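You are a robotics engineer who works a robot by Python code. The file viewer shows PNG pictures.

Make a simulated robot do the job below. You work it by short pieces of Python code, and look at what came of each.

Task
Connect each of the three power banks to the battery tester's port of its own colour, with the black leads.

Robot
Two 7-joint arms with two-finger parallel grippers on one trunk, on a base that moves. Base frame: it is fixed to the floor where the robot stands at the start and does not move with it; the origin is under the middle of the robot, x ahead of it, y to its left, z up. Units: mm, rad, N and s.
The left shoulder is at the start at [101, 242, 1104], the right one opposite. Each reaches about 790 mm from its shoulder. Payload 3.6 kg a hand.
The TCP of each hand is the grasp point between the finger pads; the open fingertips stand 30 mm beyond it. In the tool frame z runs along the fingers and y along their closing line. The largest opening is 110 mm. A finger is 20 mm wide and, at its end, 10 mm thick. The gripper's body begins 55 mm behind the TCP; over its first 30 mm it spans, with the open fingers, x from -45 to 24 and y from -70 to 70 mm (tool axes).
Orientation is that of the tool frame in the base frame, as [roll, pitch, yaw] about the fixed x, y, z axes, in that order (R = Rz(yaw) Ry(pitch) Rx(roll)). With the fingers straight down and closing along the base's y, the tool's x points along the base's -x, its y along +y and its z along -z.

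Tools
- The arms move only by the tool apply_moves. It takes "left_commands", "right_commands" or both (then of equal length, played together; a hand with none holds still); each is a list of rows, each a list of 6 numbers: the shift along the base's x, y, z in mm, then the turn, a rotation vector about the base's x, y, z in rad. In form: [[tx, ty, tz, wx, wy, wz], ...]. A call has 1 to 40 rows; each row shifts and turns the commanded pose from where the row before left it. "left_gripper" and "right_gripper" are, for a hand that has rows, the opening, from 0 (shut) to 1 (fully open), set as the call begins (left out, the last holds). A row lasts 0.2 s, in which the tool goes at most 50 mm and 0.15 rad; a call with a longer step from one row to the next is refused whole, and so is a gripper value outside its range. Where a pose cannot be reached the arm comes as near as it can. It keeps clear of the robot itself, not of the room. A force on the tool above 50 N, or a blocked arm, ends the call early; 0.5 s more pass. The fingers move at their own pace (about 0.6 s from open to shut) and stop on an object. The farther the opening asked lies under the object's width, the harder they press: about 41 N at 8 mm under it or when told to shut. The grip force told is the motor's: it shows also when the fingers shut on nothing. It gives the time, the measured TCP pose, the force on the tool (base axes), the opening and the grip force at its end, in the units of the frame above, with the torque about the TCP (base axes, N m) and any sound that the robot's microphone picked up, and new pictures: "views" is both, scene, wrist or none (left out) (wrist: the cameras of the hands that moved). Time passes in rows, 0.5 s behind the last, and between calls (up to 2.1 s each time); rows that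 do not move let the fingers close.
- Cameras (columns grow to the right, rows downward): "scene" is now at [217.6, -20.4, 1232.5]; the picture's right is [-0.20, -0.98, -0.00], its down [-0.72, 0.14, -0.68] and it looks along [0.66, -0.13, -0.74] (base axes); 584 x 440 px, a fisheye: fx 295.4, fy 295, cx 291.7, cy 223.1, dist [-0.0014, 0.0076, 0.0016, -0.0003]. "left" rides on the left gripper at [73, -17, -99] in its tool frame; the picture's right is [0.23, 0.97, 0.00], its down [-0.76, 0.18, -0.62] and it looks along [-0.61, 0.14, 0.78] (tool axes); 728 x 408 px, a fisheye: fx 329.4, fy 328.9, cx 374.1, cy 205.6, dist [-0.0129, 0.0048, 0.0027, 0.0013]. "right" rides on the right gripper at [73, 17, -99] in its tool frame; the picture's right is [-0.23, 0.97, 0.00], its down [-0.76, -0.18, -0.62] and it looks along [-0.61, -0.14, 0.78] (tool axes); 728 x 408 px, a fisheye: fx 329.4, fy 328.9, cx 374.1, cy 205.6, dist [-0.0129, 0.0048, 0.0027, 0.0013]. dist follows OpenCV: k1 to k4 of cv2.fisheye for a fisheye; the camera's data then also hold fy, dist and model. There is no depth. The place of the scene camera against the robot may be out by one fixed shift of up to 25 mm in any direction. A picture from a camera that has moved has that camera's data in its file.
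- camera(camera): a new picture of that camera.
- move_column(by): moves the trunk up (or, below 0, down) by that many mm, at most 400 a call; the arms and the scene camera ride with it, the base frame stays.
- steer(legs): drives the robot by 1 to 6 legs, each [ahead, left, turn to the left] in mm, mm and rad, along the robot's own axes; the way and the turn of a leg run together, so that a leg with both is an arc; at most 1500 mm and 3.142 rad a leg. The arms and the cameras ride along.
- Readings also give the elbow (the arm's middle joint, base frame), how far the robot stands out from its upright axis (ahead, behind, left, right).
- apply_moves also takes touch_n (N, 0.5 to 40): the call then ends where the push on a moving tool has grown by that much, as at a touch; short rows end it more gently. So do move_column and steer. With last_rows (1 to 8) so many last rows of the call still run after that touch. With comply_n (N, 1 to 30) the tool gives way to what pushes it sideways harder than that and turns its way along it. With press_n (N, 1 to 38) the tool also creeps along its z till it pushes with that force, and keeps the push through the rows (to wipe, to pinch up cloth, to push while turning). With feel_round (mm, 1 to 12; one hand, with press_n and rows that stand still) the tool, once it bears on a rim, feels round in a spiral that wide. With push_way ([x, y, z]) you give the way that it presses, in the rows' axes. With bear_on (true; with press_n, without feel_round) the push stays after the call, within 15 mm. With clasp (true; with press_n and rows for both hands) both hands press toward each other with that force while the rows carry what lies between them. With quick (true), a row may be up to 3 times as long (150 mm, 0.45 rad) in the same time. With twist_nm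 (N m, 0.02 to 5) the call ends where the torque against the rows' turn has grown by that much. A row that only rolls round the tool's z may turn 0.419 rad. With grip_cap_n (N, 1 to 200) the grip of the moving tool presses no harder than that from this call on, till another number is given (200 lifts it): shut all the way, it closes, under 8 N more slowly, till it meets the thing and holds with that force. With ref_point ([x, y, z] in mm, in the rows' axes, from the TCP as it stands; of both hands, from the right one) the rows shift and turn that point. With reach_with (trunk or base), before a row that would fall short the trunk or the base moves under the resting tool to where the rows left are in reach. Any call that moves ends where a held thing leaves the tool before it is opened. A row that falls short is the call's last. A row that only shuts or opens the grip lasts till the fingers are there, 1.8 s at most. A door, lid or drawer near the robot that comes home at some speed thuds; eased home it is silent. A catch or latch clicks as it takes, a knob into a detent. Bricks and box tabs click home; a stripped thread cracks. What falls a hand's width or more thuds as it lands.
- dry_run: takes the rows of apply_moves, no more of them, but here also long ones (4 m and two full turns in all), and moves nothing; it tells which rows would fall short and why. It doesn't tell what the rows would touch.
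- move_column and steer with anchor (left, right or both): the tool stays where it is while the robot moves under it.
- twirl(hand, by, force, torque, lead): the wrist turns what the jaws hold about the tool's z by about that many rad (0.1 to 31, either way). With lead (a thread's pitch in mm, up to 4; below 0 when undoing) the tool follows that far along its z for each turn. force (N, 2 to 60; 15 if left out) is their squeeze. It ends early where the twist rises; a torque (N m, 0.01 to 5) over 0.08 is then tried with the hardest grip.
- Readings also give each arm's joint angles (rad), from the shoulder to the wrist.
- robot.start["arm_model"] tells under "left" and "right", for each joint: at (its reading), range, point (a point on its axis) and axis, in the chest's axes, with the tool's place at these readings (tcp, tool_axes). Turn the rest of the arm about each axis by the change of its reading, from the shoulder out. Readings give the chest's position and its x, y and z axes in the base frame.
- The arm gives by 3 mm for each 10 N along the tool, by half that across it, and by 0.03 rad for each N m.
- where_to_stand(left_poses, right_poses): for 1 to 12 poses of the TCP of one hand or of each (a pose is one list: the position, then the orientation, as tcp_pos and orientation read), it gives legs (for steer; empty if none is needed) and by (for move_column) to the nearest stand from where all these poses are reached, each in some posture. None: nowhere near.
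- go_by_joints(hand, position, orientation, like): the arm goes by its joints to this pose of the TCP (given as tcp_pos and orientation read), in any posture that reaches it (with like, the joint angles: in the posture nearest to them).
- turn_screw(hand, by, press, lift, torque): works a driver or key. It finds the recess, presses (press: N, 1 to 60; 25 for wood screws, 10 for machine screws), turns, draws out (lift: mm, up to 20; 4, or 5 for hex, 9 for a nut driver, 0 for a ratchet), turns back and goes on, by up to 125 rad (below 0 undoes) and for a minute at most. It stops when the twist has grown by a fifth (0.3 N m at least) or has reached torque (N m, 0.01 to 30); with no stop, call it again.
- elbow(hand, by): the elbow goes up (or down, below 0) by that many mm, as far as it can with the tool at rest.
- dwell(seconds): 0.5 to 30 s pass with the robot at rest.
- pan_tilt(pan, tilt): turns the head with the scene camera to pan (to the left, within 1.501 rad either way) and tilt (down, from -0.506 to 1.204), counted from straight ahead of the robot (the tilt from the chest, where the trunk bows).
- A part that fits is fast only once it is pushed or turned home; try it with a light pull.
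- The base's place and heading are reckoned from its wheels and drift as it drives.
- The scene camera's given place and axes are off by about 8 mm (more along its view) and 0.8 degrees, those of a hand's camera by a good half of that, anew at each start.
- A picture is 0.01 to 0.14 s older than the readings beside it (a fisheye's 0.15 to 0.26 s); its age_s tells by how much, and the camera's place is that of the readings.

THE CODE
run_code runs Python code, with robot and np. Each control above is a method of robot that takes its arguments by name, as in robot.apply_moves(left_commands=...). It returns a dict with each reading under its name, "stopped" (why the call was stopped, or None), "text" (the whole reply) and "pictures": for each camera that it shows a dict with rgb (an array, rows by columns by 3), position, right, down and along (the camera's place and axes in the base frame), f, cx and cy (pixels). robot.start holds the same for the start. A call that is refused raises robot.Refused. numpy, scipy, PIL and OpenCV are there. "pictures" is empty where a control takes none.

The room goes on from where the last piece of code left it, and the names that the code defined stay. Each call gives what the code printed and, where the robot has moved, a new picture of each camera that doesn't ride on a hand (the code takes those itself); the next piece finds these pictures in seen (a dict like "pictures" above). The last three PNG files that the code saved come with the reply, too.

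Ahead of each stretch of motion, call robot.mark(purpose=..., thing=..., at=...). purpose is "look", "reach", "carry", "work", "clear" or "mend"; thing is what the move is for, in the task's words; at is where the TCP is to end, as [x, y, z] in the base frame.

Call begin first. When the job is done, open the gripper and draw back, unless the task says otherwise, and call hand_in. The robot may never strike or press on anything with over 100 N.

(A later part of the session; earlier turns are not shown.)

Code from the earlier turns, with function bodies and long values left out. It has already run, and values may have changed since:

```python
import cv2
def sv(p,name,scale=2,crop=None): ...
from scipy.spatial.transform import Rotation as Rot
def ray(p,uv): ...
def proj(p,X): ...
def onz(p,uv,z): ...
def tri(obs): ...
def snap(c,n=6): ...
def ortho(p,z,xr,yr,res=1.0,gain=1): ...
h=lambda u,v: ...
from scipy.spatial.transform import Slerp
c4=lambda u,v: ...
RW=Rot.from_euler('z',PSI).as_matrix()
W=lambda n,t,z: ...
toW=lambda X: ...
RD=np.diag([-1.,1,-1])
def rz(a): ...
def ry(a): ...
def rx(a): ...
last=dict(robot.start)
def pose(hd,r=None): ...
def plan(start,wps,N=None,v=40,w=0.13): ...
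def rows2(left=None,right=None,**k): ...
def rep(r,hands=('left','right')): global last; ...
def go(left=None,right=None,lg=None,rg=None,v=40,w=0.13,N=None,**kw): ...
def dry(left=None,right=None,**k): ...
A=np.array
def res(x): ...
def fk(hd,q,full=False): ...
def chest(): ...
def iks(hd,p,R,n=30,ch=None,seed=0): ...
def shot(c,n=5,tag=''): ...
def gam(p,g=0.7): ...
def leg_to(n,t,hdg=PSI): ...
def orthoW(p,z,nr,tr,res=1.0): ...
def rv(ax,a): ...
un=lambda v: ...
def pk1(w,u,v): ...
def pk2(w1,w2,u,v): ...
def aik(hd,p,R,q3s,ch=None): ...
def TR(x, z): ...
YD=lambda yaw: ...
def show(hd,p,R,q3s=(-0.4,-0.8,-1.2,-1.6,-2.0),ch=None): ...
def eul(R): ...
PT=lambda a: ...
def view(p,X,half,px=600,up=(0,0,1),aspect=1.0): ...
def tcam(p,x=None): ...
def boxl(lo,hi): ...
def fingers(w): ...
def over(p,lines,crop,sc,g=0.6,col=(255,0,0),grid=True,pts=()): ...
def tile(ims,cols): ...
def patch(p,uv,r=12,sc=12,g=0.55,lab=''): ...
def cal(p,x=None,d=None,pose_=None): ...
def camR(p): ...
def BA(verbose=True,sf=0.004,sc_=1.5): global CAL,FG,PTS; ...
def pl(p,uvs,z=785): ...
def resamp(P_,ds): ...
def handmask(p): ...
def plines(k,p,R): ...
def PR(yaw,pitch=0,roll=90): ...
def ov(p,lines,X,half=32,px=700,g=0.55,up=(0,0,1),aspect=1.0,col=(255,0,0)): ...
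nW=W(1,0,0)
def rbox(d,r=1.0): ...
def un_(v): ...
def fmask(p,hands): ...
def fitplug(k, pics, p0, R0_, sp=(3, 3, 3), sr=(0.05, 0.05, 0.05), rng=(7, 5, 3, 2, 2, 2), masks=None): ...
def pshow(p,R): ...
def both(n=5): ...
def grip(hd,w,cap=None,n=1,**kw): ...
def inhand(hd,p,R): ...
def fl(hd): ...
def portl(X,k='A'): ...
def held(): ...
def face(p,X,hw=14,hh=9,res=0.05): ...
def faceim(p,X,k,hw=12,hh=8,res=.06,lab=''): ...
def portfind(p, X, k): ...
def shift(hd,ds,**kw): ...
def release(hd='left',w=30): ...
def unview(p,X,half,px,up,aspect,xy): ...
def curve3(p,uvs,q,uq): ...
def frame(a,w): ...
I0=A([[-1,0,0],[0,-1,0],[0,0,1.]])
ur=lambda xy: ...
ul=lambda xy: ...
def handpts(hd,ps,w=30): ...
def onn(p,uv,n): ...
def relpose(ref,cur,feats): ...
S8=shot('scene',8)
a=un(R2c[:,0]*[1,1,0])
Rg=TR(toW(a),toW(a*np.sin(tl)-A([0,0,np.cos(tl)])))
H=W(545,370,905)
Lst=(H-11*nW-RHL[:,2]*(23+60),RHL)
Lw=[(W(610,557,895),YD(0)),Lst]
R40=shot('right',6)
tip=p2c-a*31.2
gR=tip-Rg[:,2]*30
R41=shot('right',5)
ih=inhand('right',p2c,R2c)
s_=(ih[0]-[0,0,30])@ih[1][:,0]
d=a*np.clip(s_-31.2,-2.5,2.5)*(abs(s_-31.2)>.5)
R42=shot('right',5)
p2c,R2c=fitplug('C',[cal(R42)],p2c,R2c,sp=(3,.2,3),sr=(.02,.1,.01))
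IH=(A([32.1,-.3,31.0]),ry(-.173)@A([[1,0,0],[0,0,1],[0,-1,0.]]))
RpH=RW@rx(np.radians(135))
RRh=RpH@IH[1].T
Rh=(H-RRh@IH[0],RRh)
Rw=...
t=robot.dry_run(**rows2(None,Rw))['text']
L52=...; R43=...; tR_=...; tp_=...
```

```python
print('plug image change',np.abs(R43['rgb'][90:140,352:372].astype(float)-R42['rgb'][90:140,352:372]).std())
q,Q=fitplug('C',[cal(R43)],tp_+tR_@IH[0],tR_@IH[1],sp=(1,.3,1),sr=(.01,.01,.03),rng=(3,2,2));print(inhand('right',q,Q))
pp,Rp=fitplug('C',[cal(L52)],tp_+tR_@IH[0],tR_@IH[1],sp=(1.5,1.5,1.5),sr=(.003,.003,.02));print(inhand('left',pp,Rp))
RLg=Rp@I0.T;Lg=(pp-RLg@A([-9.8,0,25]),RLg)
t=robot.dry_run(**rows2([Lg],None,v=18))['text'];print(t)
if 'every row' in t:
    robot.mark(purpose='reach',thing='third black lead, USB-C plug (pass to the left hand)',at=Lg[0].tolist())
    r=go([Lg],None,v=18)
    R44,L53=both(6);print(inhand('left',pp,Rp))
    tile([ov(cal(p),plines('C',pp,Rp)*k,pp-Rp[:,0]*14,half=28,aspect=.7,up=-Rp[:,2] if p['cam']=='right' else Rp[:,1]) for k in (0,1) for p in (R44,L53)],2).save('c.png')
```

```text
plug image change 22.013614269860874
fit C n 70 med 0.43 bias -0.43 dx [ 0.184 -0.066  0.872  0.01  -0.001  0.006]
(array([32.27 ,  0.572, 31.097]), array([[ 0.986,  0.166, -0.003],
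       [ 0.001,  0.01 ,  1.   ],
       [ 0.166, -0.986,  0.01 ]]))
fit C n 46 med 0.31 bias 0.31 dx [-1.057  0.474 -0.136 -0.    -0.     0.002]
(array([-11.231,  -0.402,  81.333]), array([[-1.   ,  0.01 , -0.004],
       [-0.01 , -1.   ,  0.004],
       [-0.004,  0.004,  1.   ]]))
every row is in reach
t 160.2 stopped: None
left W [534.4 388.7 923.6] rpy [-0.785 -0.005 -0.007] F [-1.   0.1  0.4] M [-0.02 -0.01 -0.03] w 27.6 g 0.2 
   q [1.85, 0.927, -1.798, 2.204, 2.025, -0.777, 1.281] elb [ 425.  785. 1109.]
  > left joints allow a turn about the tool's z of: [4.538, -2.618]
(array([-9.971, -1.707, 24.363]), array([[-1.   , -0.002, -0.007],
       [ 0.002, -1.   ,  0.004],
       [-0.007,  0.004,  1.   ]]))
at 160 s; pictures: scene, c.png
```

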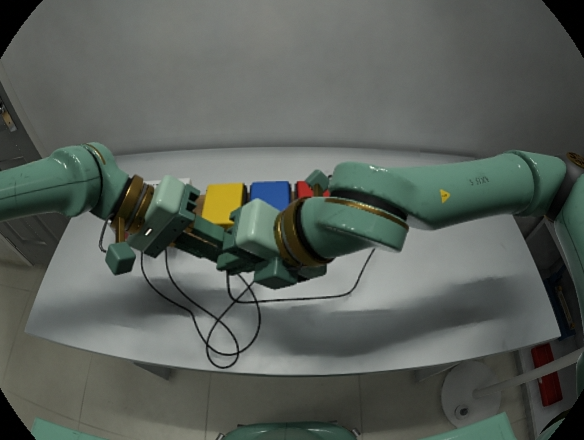

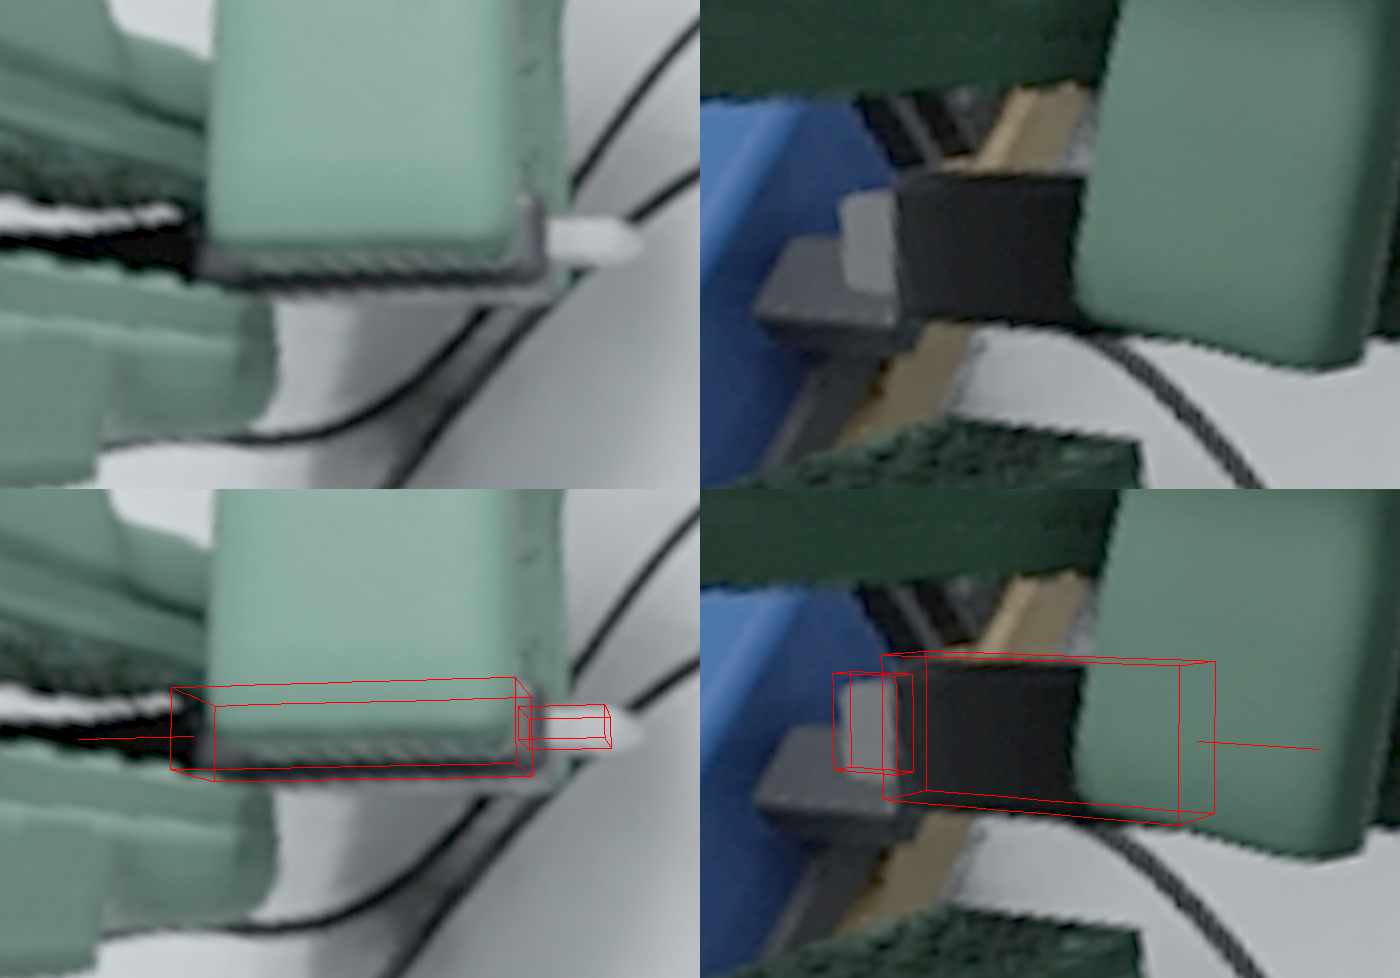

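```python
d=pose('left')[1]@A([1.4,-1.2,1.5])
r=rep(robot.apply_moves(left_commands=[[*d,0,0,0]]+[[0]*6]*4,left_gripper=0))
R45,L54=both(5)
if 10.5<last['left_width']<13.5:
    pr_,Rr_=pose('right');tg=pr_-Rr_[:,2]*50-Rr_[:,0]*2
    robot.mark(purpose='clear',thing='third black lead',at=tg.tolist())
    r=rep(robot.apply_moves(right_commands=[[0]*6]*2+plan(pose('right'),[(tg,Rr_)],v=25).tolist(),right_gripper=24/110))
R46,L55=both(6)
IL=(A([-11.3,0,25]),I0);pp,Rp=held()
tile([ov(cal(p),plines('C',pp,Rp)*k+fl('left')*(p is R46)*k,pp-Rp[:,0]*14,half=28,aspect=.7,up=-Rp[:,2] if p['cam']=='right' else Rp[:,1]) for k in (0,1) for p in (R46,L55)],2).save('c.png')
```

```text
t 161.3 stopped: None
left W [534.2 386.6 923. ] rpy [-0.785 -0.005 -0.007] F [2.6 1.1 0.4] M [-0.03  0.04  0.01] w 11.8 g 41.2 
   q [1.85, 0.925, -1.799, 2.21, 2.016, -0.771, 1.292] elb [ 424.  782. 1112.]
right W [508.4 351.9 922.8] rpy [-0.798  0.127  3.019] F [-2.8 -1.2  0.2] M [-0.03  0.02  0.02] w 6.7 g 35.3 
   q [1.651, 0.553, -1.613, 2.292, -2.414, 0.988, 1.709] elb [ 497.  -71. 1064.]
  > left joints allow a turn about the tool's z of: [4.538, -2.618]
t 163.1 stopped: None
left W [534.  386.6 922.9] rpy [-0.786 -0.006 -0.006] F [-0.3 -1.1  0.6] M [ 0.    0.   -0.02] w 11.8 g 41.4 
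   q [1.85, 0.925, -1.799, 2.21, 2.014, -0.771, 1.293] elb [ 424.  782. 1112.]
right W [497.5 317.4 956.9] rpy [-0.798  0.127  3.019] F [-1.4  0.1  0. ] M [ 0.04 -0.02  0.  ] w 23.7 g 0.1 
   q [1.716, 0.688, -1.552, 2.403, -2.283, 1.011, 1.653] elb [ 479. -104. 1084.]
  > right joints allow a turn about the tool's z of: [2.269, -5.934]
at 163 s; pictures: scene, c.png
```

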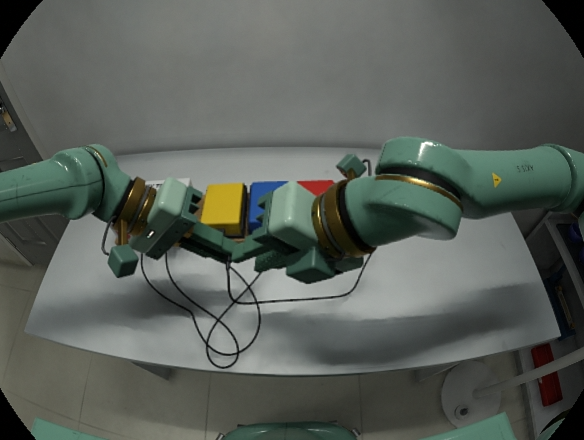

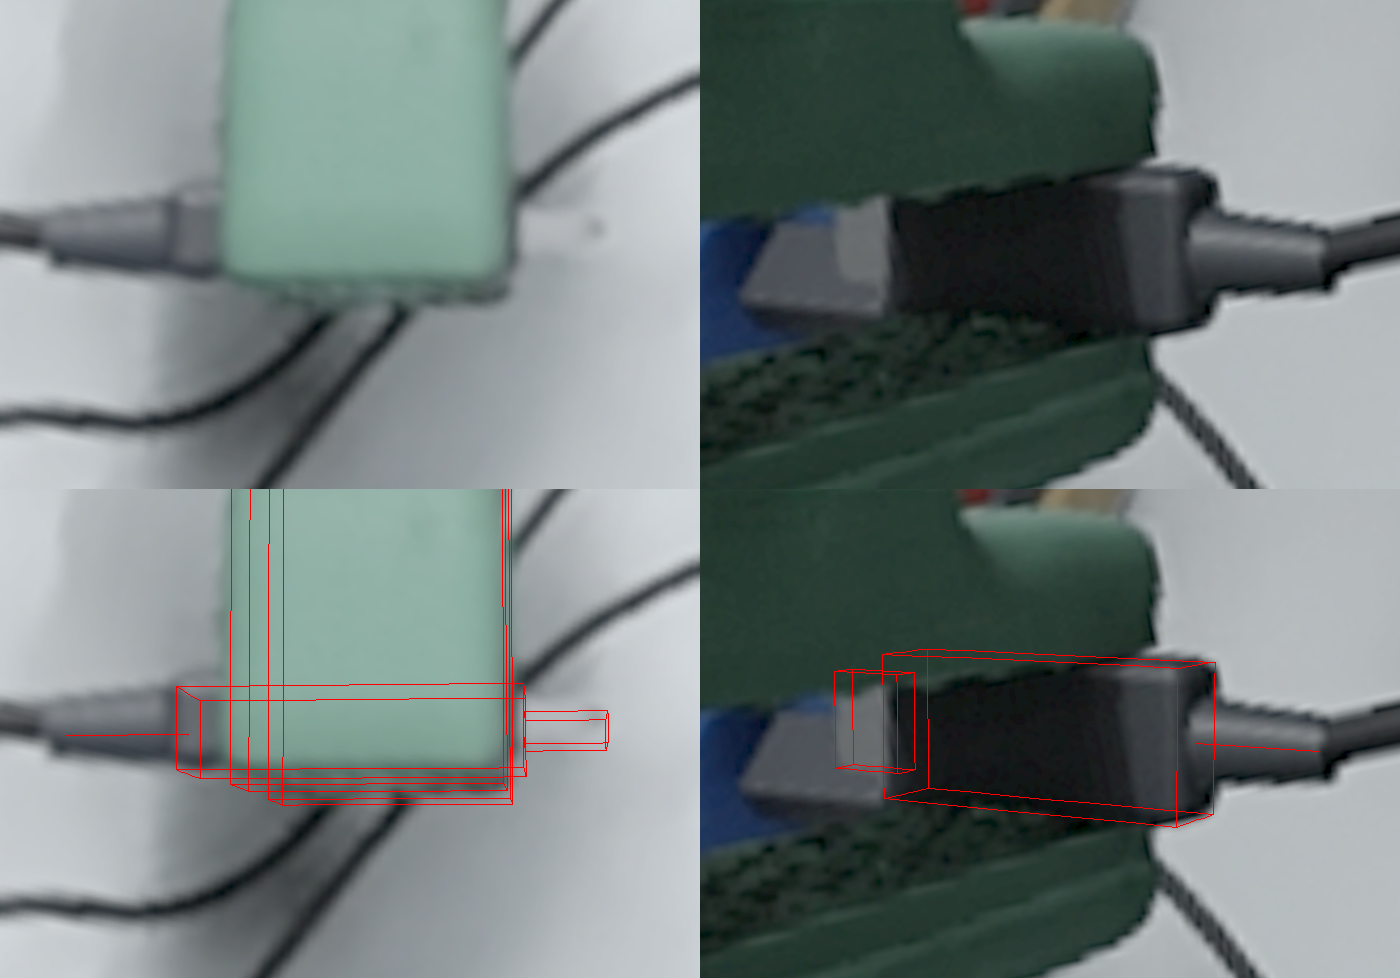

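```python
IL=(A([-11.1,0,24.7]),I0)
TRp=W(635.4,606.9,827.8)
Lp=(TRp-nW*19-YD(0)@IL[0],YD(0))
Lw=[(W(535,520,925),RW@rx(-.3)@RD),(W(570,604,885),YD(0)),Lp]
Rw=[(W(580,130,960),YD(np.radians(130)))]
t=robot.dry_run(**rows2(Lw,Rw,v=30))['text'];print(t)
if 'every row' in t:
    robot.mark(purpose='carry',thing="third black lead to the tester's red port",at=Lp[0].tolist())
    r=go(Lw,Rw,v=30)
    R47,L56=both(8);pp,Rp=held();pshow(pp,Rp);print(toW(PTS['tr']))
    sv(gam(L56),'b.png',2);sv(gam(R47),'a.png',2)
    tile([ov(cal(L56),ls,pp+Rp[:,0]*10,half=16,aspect=.9,g=.55) for ls in ([],plines('C',pp,Rp)+portl(TRp,'C'))],2).save('c.png')
```

```text
every row is in reach
t 166.0 stopped: None
left W [604.7 606.1 851.2] rpy [ 0.005 -0.001 -0.002] F [-0.   0.3  0.9] M [-0.02 -0.01  0.02] w 11.8 g 40.9 
   q [2.005, 0.984, -2.044, 1.902, 2.009, -1.487, 1.316] elb [ 408.  798. 1134.]
right W [579.7 126.8 958.5] rpy [-0.003 -0.001  2.271] F [-0.  -0.4 -0.8] M [ 0.   -0.01  0.  ] w 23.7 g 0.1 
   q [2.096, 0.787, -1.78, 2.021, -1.939, 1.787, 1.525] elb [ 450. -132. 1170.]
  > left joints allow a turn about the tool's z of: [4.363, -1.745]
  > right joints allow a turn about the tool's z of: [2.094, -4.538]
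  plug W [615.8 606.2 826.5] yaw,pitch,roll [  -0.1   -0.1 -179.7]
[635.472 607.099 827.739]
at 166 s; pictures: scene, b.png, a.png, c.png
```

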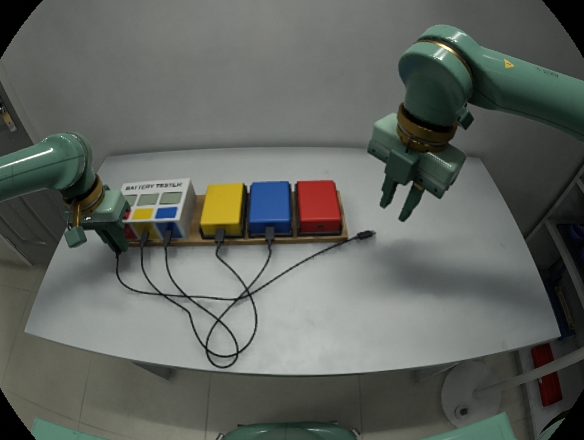

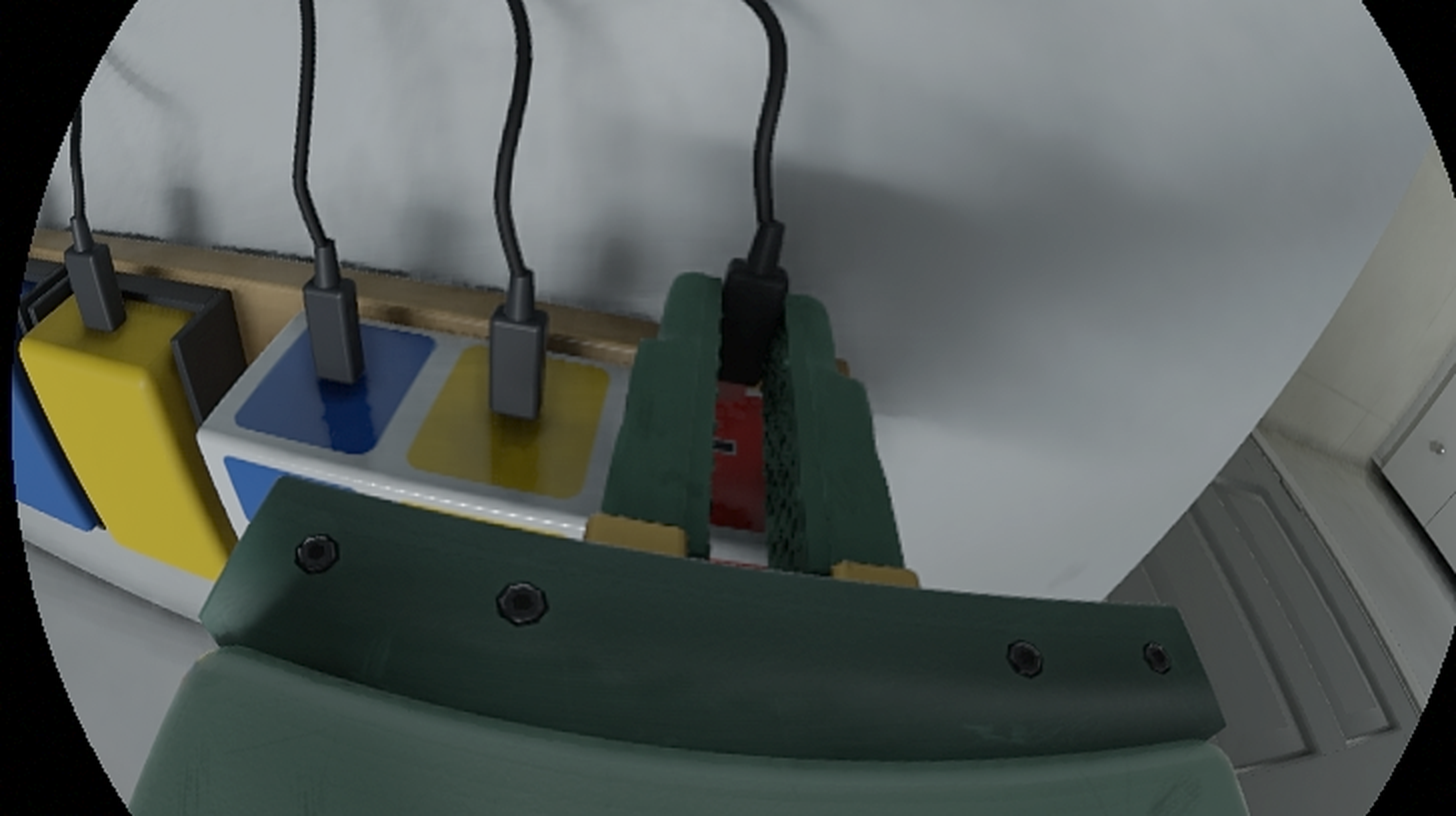

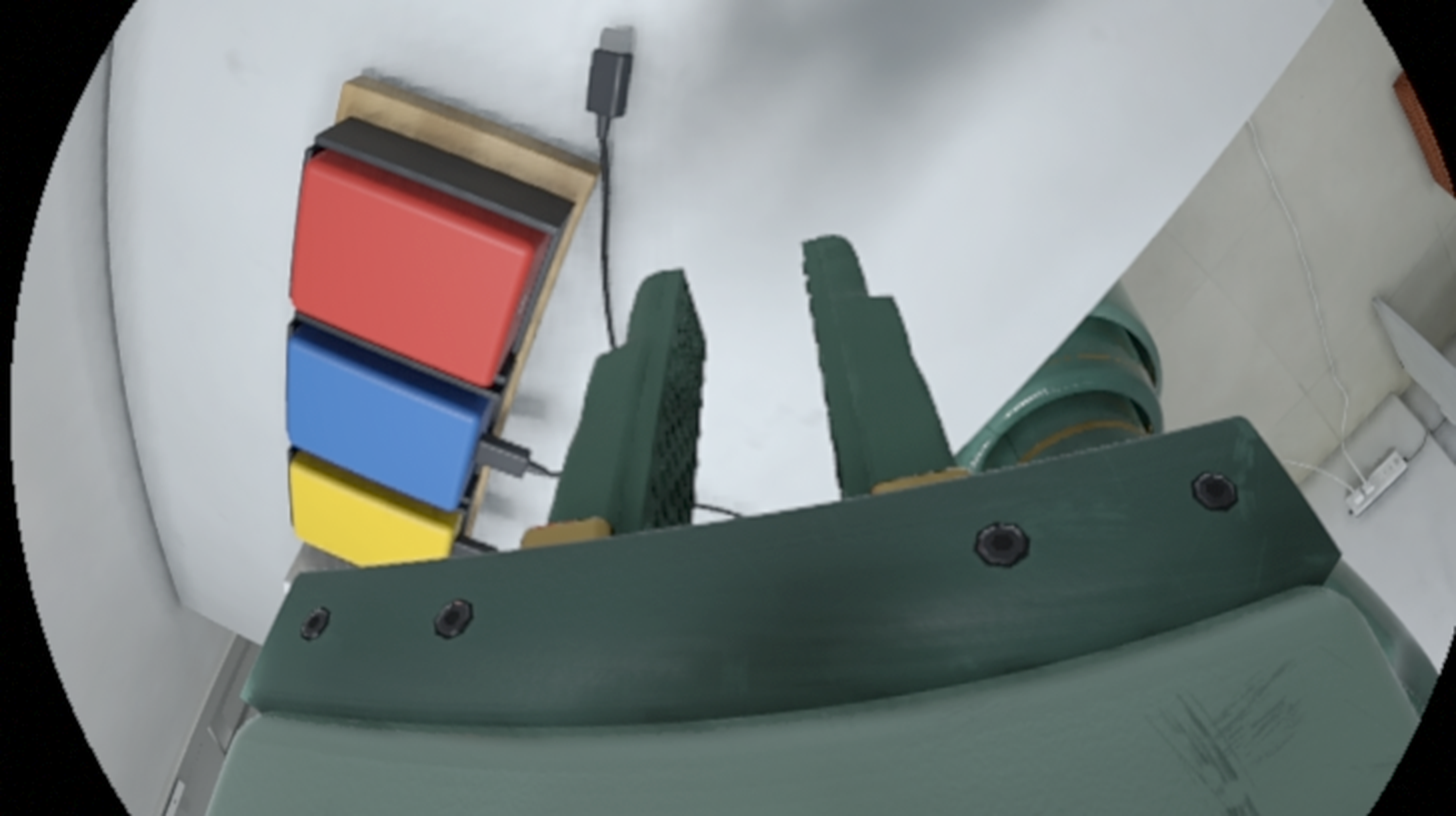

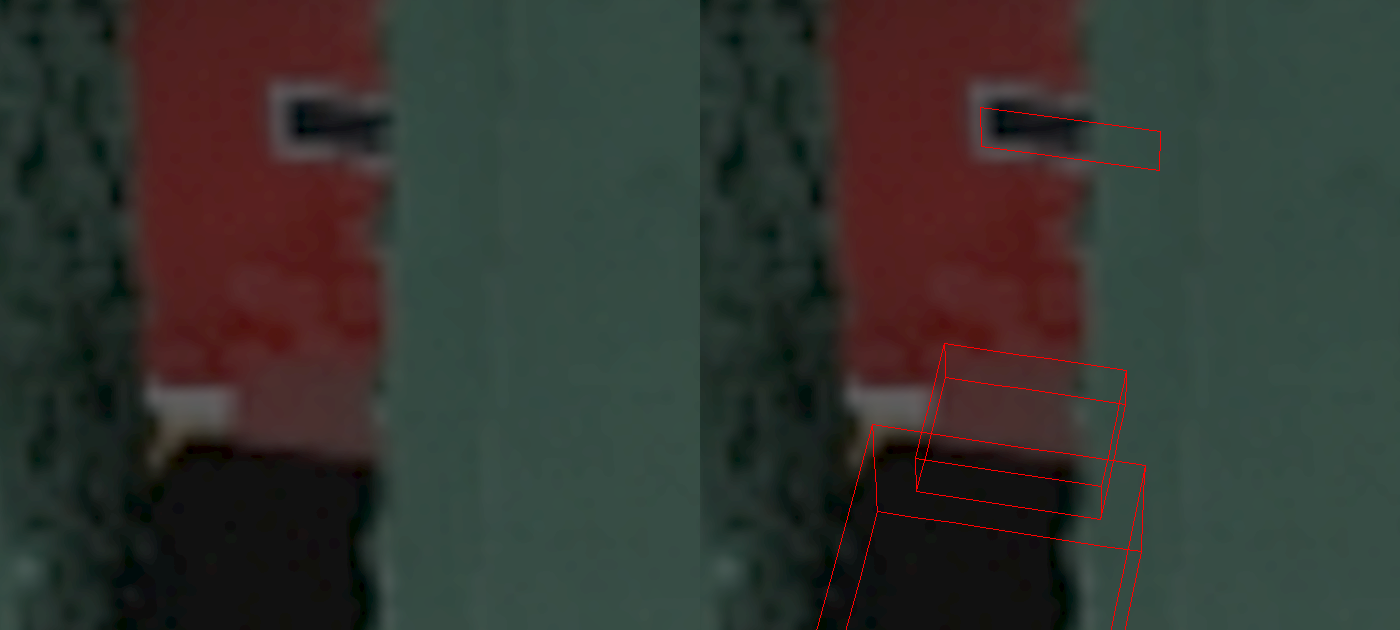

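```python
robot.mark(purpose='work',thing="USB-C plug into the tester's red port",at=W(624,606.8,852.5).tolist())
r=shift('left',[(4,.3,.5),(4,.2,.4),(2.5,0,0)]+[(1.5,0,0)]*3+[(0,0,0)]*3,touch_n=8)
L57=shot('left',8);pp,Rp=held();pshow(pp,Rp)
tile([ov(cal(L57),ls,TRp-nW*4,half=16,aspect=.8,g=.5) for ls in ([],plines('C',pp,Rp)+portl(TRp,'C'))],2).save('c.png')
```

```text
t 168.0 stopped: None
left W [618.3 607.6 852.9] rpy [0.005 0.002 0.   ] F [-1.8 -0.1  0.3] M [0.02 0.11 0.  ] w 11.8 g 41.1 
   q [2.021, 0.946, -2.063, 1.838, 2.04, -1.475, 1.272] elb [ 417.  789. 1138.]
  > left joints allow a turn about the tool's z of: [4.363, -1.92]
  plug W [629.3 607.7 828.2] yaw,pitch,roll [   0.     0.1 -179.7]
at 168 s; pictures: scene, c.png
```

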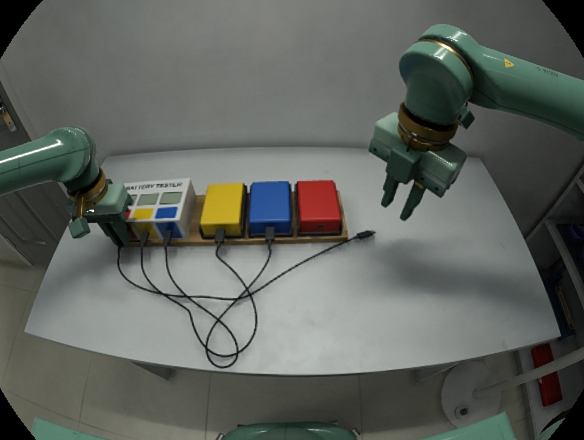

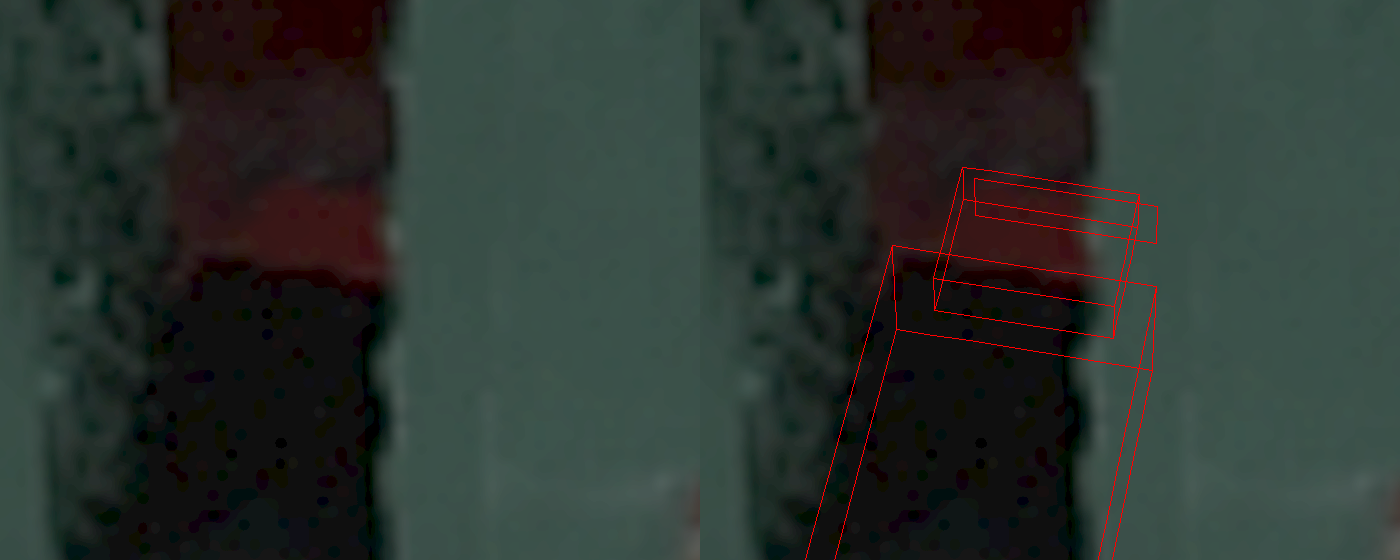

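```python
r=shift('left',[(2,0,0)]*6+[(.6,0,0)]+[(0,0,0)]*2,touch_n=19)
L58=shot('left',8);pp,Rp=held();pshow(pp,Rp);F=toW(r['left_contact_force'])
if 'snap' in r['text'] and F[0]<-15:
    b=(-F[0]+3)*.45
    r=shift('left',[(-b*f,0,0) for f in(.3,.3,.22,.18)]+[(0,0,0)]*3)
L59=shot('left',8);pp,Rp=held();pshow(pp,Rp)
tile([ov(cal(p),[],TRp-nW*4,half=16,aspect=.8,g=.5) for p in (L58,L59)],2).save('c.png')
R48=shot('right',8);S9=shot('scene',8)
f_=onz(cal(R48),h(614,52),785);b_=onz(cal(R48),h(602,137),785);print(toW(f_),toW(b_))
tile([ov(cal(R48),[],(f_*2+b_)/3,half=35,aspect=.8,up=W(1,0,0)),ov(S9,[],onz(S9,(366,235),785),half=35,aspect=.8)],2).save('a.png')
```

```text
t 170.0 stopped: None
left W [627.2 606.7 853.2] rpy [ 0.005  0.012 -0.006] F [-13.8   0.7   0.3] M [ 0.02  0.34 -0.1 ] w 11.8 g 40.8 
   q [2.009, 0.92, -2.054, 1.784, 2.068, -1.484, 1.241] elb [ 424.  786. 1137.]
  > left joints allow a turn about the tool's z of: [4.363, -1.92]
  > heard: snap
  plug W [638.  606.8 828.4] yaw,pitch,roll [  -0.3    0.7 -179.7]
  plug W [638.  606.8 828.4] yaw,pitch,roll [  -0.3    0.7 -179.7]
[644.143 120.158 785.   ] [634.438 156.296 785.   ]
at 170 s; pictures: scene, c.png, a.png
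```

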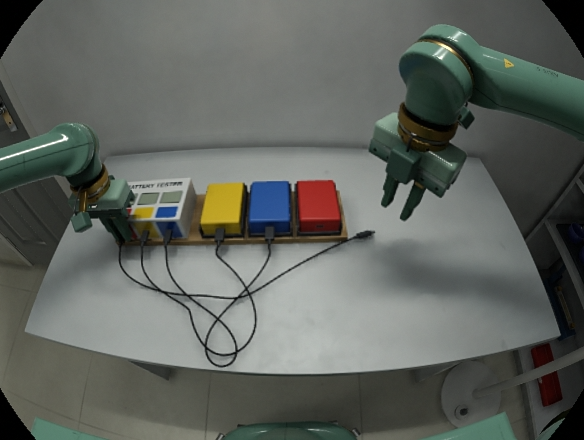

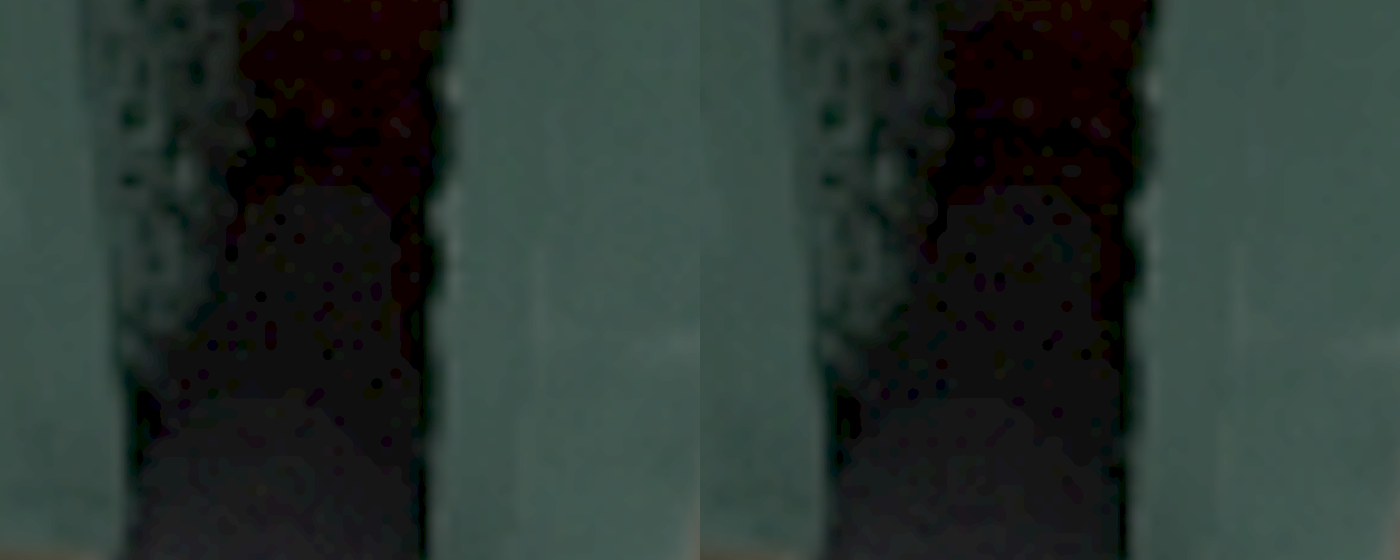

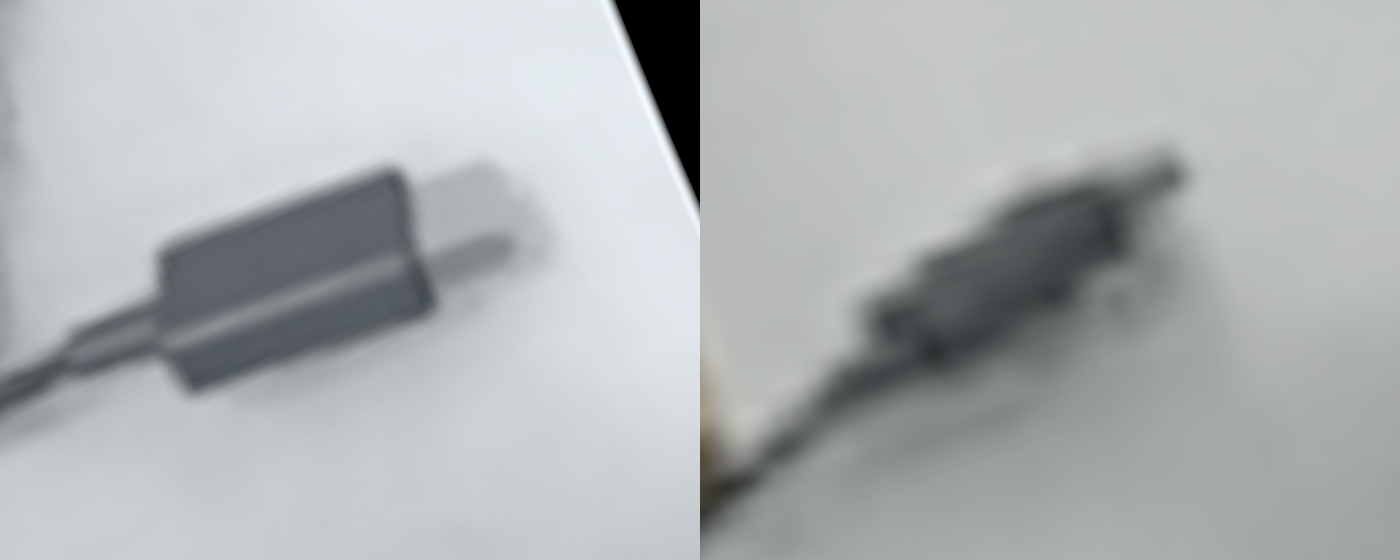

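```python
for nm,p in (('before',L56),('mouth',L57),('now',L59)):
    for k,t_ in (('ty',556.9),('tb',506.8)):
        q,Q=fitplug('C',[cal(p)],W(635+2*(p is L59),t_,827.7),PR(0,0,0),sp=(4,3,.1),sr=(.01,.01,.01),rng=(8,6,4,3,2,2));print(nm,k,toW(q).round(1))
for nm,bx in (('trayR',(325,185,350,215)),('tester',(178,172,202,215)),('tableFR',(545,325,570,348)),('tableFL',(18,322,42,342))):
    a_=S8['rgb'][bx[1]:bx[3],bx[0]:bx[2]].mean(2).astype(np.float32);b=S9['rgb'][bx[1]:bx[3],bx[0]:bx[2]].mean(2).astype(np.float32)
    print(nm,cv2.findTransformECC(a_,b,np.eye(2,3,dtype=np.float32),cv2.MOTION_TRANSLATION)[1][:,2])
q,Q=fitplug('C',[cal(L56)],L56['pose'][0]+L56['pose'][1]@IL[0],L56['pose'][1]@I0,sp=(4,.3,.1),sr=(.01,.01,.01),rng=(4,3,2,2))
sv(gam(L59),'b.png',2)
```

```text
fit C n 73 med 0.5 bias 0.4 dx [1.044 0.344 0.011 0.001 0.    0.001]
before ty [636.  557.2 827.7]
fit C n 67 med 0.48 bias 0.48 dx [ 0.353  1.777  0.008 -0.002  0.002 -0.   ]
before tb [635.4 508.6 827.7]
fit C n 75 med 0.59 bias 0.49 dx [ 0.43  -0.151  0.014  0.001  0.001  0.001]
mouth ty [635.4 556.7 827.7]
fit C n 67 med 0.4 bias 0.4 dx [-0.311  0.796  0.009 -0.001  0.001  0.001]
mouth tb [634.7 507.6 827.7]
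fit C n 84 med 0.99 bias 0.99 dx [ 0.291 -0.21   0.017  0.002  0.002  0.003]
now ty [637.3 556.7 827.7]
fit C n 65 med 0.39 bias 0.39 dx [-0.596  0.405  0.008 -0.001  0.001 -0.   ]
now tb [636.4 507.2 827.7]
trayR [0.095 0.281]
tester [ 0.235 -0.889]
tableFR [ 0.026 -0.37 ]
tableFL [-0.329 -0.172]
fit C n 28 med 0.6 bias 0.6 dx [ 0.152  0.108 -0.007 -0.     0.002 -0.002]
at 170 s; pictures: b.png
```

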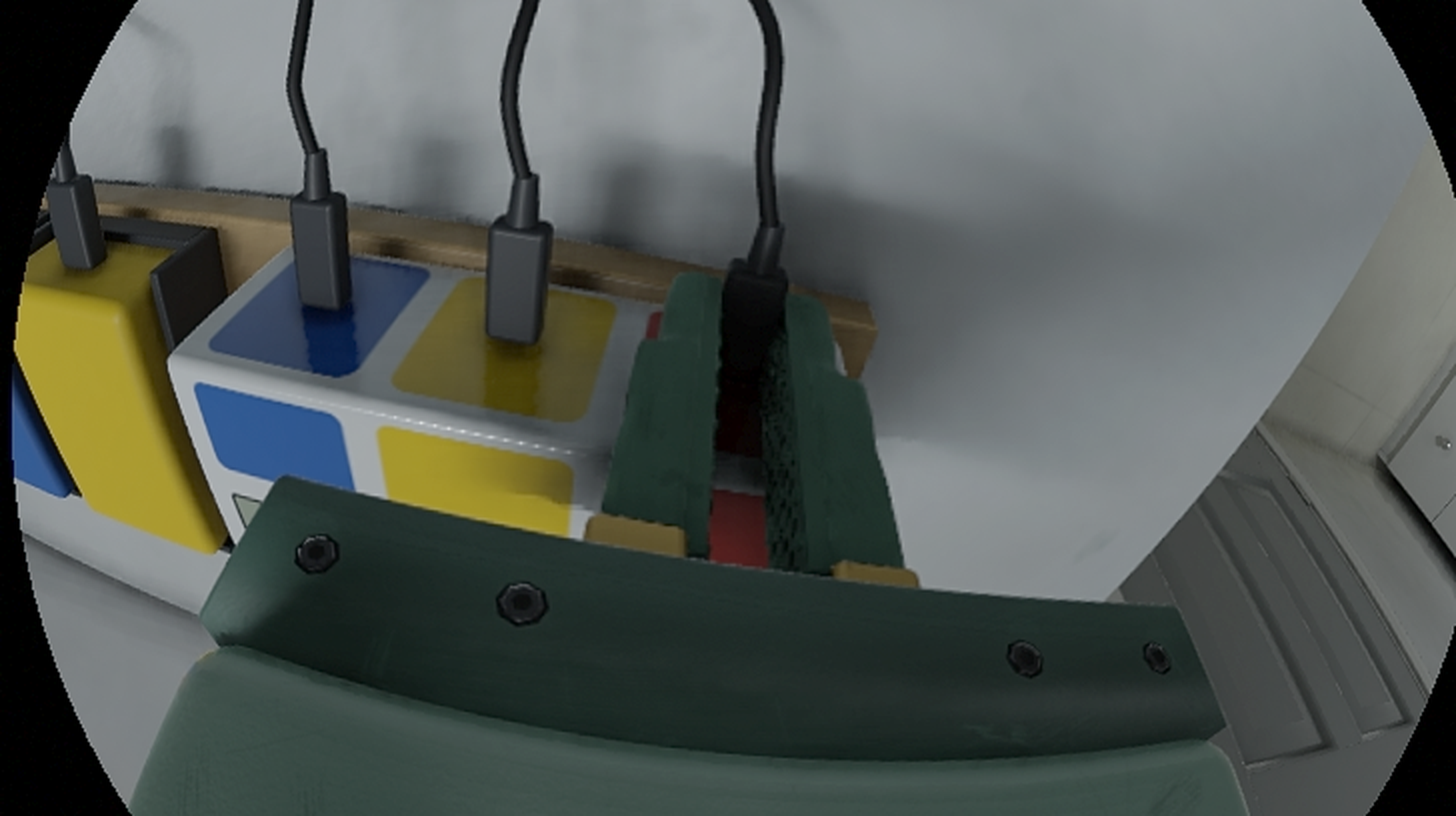

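```python
r=shift('left',[(-7.6*f,0,0) for f in(.3,.3,.22,.18)]+[(0,0,0)]*3)
L60=shot('left',6)
for k,t_ in (('ty',556.9),('tb',506.8)):
    q,Q=fitplug('C',[cal(L60)],W(637,t_,827.7),PR(0,0,0),sp=(4,3,.1),sr=(.01,.01,.01),rng=(8,6,4,3,2,2));print(k,toW(q).round(1))
pshow(*held())
ims=[];FA=[]
for ro in (-60,-35):
    q,Q=fitplug('A',[cal(R48)],onz(cal(R48),h(614,51),788.5),PR(-75,0,ro),sp=(3,1,1),sr=(.3,.05,.05));pshow(q,Q);FA.append((q,Q))
    ims.append(ov(cal(R48),plines('A',q,Q),q-Q[:,0]*12,half=30,aspect=.8,up=W(1,0,0)))
tile(ims,2).save('a.png')
```

```text
t 171.5 stopped: None
left W [626.9 606.7 853.1] rpy [ 0.004 -0.002 -0.003] F [ 1.6 -1.2  0. ] M [-0.08  0.04 -0.06] w 11.8 g 41.5 
   q [2.011, 0.934, -2.053, 1.805, 2.046, -1.473, 1.251] elb [ 418.  786. 1134.]
  > left joints allow a turn about the tool's z of: [4.363, -1.92]
fit C n 84 med 0.97 bias 0.97 dx [ 0.237 -0.092  0.013  0.002  0.001  0.001]
ty [637.2 556.8 827.7]
fit C n 66 med 0.4 bias 0.4 dx [-0.356  0.275  0.008 -0.001  0.001  0.   ]
tb [636.6 507.1 827.7]
  plug W [638.  606.7 828.4] yaw,pitch,roll [  -0.1   -0.1 -179.8]
fit A n 59 med 0.3 bias -0.0 dx [-4.86   0.576  1.581  0.33  -0.011  0.011]
  plug W [644.2 124.2 788.8] yaw,pitch,roll [-74.1   0.1 -41.1]
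fit A n 59 med 0.2 bias -0.1 dx [-4.877  1.205  1.151 -0.095 -0.009  0.011]
  plug W [644.2 124.2 788.8] yaw,pitch,roll [-74.2  -0.  -40.4]
at 172 s; pictures: scene, a.png
```

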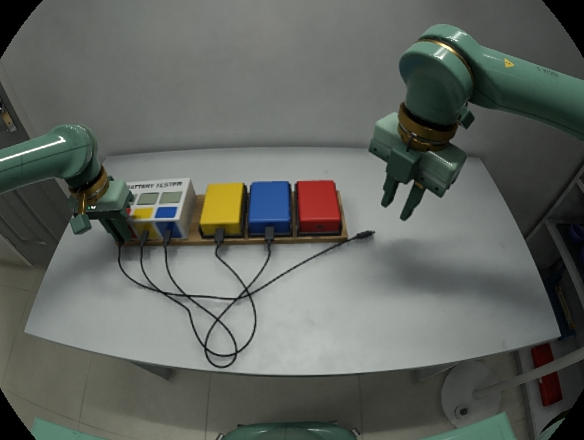

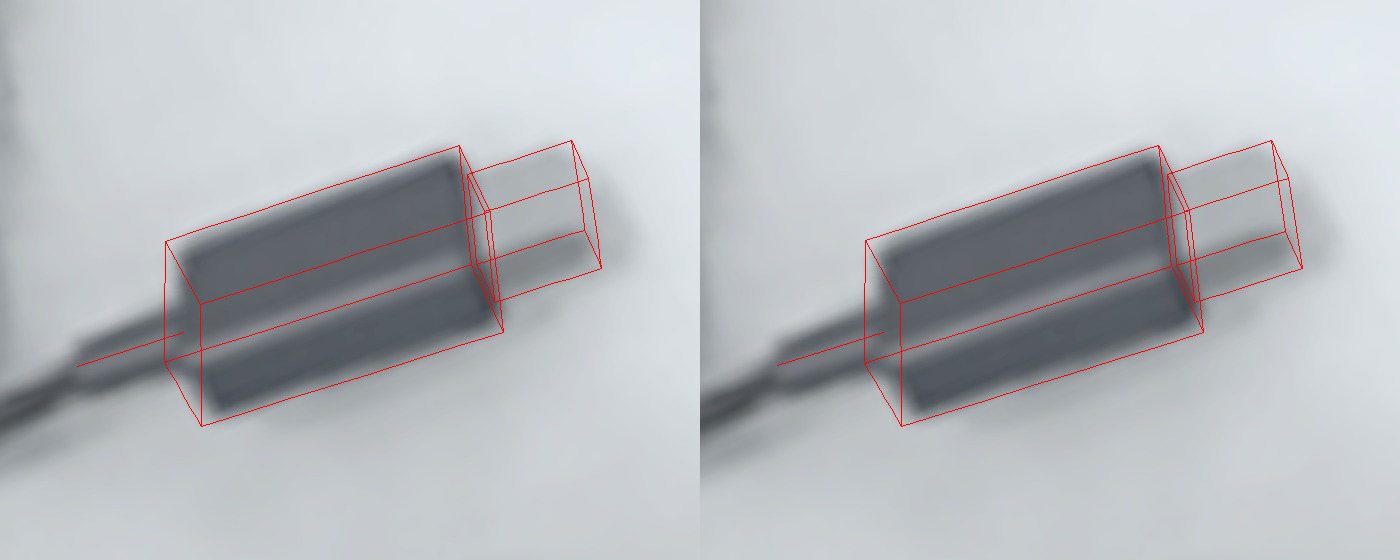

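```python
pA,RA=FA[1];a=un(RA[:,0]*[1,1,0]);Rv=TR(-toW(a),(0,0,-1));Rg=rv(a,np.radians(-16))@Rv
tipc=pA-a*14;tipc[2]=787.3;tipc=tipc+Rg[:,2]*2.3;gR=tipc-Rg[:,2]*30;print(toW(gR))
Lw=[(W(615,607,895),YD(0)),(W(540,620,975),YD(0))]
Rw=[(W(615,130,915),YD(np.radians(-150))),(gR+A([0,0,25]),Rg)]
PRp=W(635.2,227.3,825.0)
print(robot.dry_run(right_commands=plan(pose('right'),Rw+[(gR,Rg),(W(610,150,865),Rv),(W(600,227,852),YD(0))],w=.149,N=40).tolist()[:40])['text'])
print(robot.dry_run(right_commands=[[*(b[0]-a_[0]),*Rot.from_matrix(b[1]@a_[1].T).as_rotvec()] for a_,b in zip([pose('right')]+Rw+[(gR,Rg),(W(610,150,865),Rv),(W(600,227,852),YD(0))],Rw+[(gR,Rg),(W(610,150,865),Rv),(W(600,227,852),YD(0)),(W(630,227,852),YD(0))])])['text'])
t=robot.dry_run(**rows2(Lw,Rw,w=.149))['text'];print(t)
if 'every row' in t:
    robot.mark(purpose='clear',thing="USB-C plug in the tester's red port",at=Lw[-1][0].tolist())
    release(w=28)
    robot.mark(purpose='reach',thing='third black lead, USB-A plug',at=gR.tolist())
    r=go(Lw,Rw,w=.149)
    R49,L61=both(8);sv(gam(R49),'a.png',2);sv(gam(L61),'b.png',2)
    pA,RA=fitplug('A',[cal(R49),cal(R48)],pA,RA,sp=(3,3,3),sr=(.1,.05,.05));pshow(pA,RA);print(inhand('right',pA,RA))
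    tile([ov(cal(p),plines('A',pA,RA),pA-RA[:,0]*12,half=30,aspect=.8,up=W(1,0,0)) for p in (R49,R48)],2).save('c.png')
```

```text
[647.746 139.777 813.927]
every row is in reach
every row is in reach
every row is in reach
t 172.3 stopped: None
left W [625.6 607.  854.3] rpy [ 0.004  0.    -0.003] F [-0.4  0.3  0.9] M [-0.04 -0.01 -0.03] w 27.4 g 0.1 
   q [2.012, 0.934, -2.053, 1.805, 2.049, -1.477, 1.251] elb [ 419.  787. 1136.]
  > left joints allow a turn about the tool's z of: [4.363, -1.92]
t 177.8 stopped: None
left W [539.6 618.6 973.5] rpy [ 0.004 -0.002 -0.003] F [-0.1  0.3  0.4] M [ 0.   -0.03 -0.03] w 27.4 g 0.1 
   q [2.391, 1.176, -2.053, 2.157, 2.367, -1.833, 1.491] elb [ 341.  831. 1174.]
right W [646.2 138.5 839.2] rpy [-0.273  0.002 -1.298] F [ 0.1  1.2 -0.3] M [-0.03 -0.01  0.02] w 23.7 g 0.1 
   q [1.936, 0.443, -2.066, 1.424, -1.703, 1.656, -1.478] elb [ 509.  -41. 1130.]
  > left joints allow a turn about the tool's z of: [4.712, -1.745]
  > right joints allow a turn about the tool's z of: [4.538, -1.396]
fit A n 121 med 0.3 bias -0.21 dx [-2.322 -2.529  1.942 -0.024  0.045  0.053]
  plug W [642.9 126.3 791.9] yaw,pitch,roll [-73.5   3.9 -41.8]
(array([-10.998,   6.55 ,  47.291]), array([[-0.998,  0.055, -0.04 ],
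       [ 0.031,  0.896,  0.442],
       [ 0.06 ,  0.44 , -0.896]]))
at 178 s; pictures: scene, a.png, b.png, c.png
```

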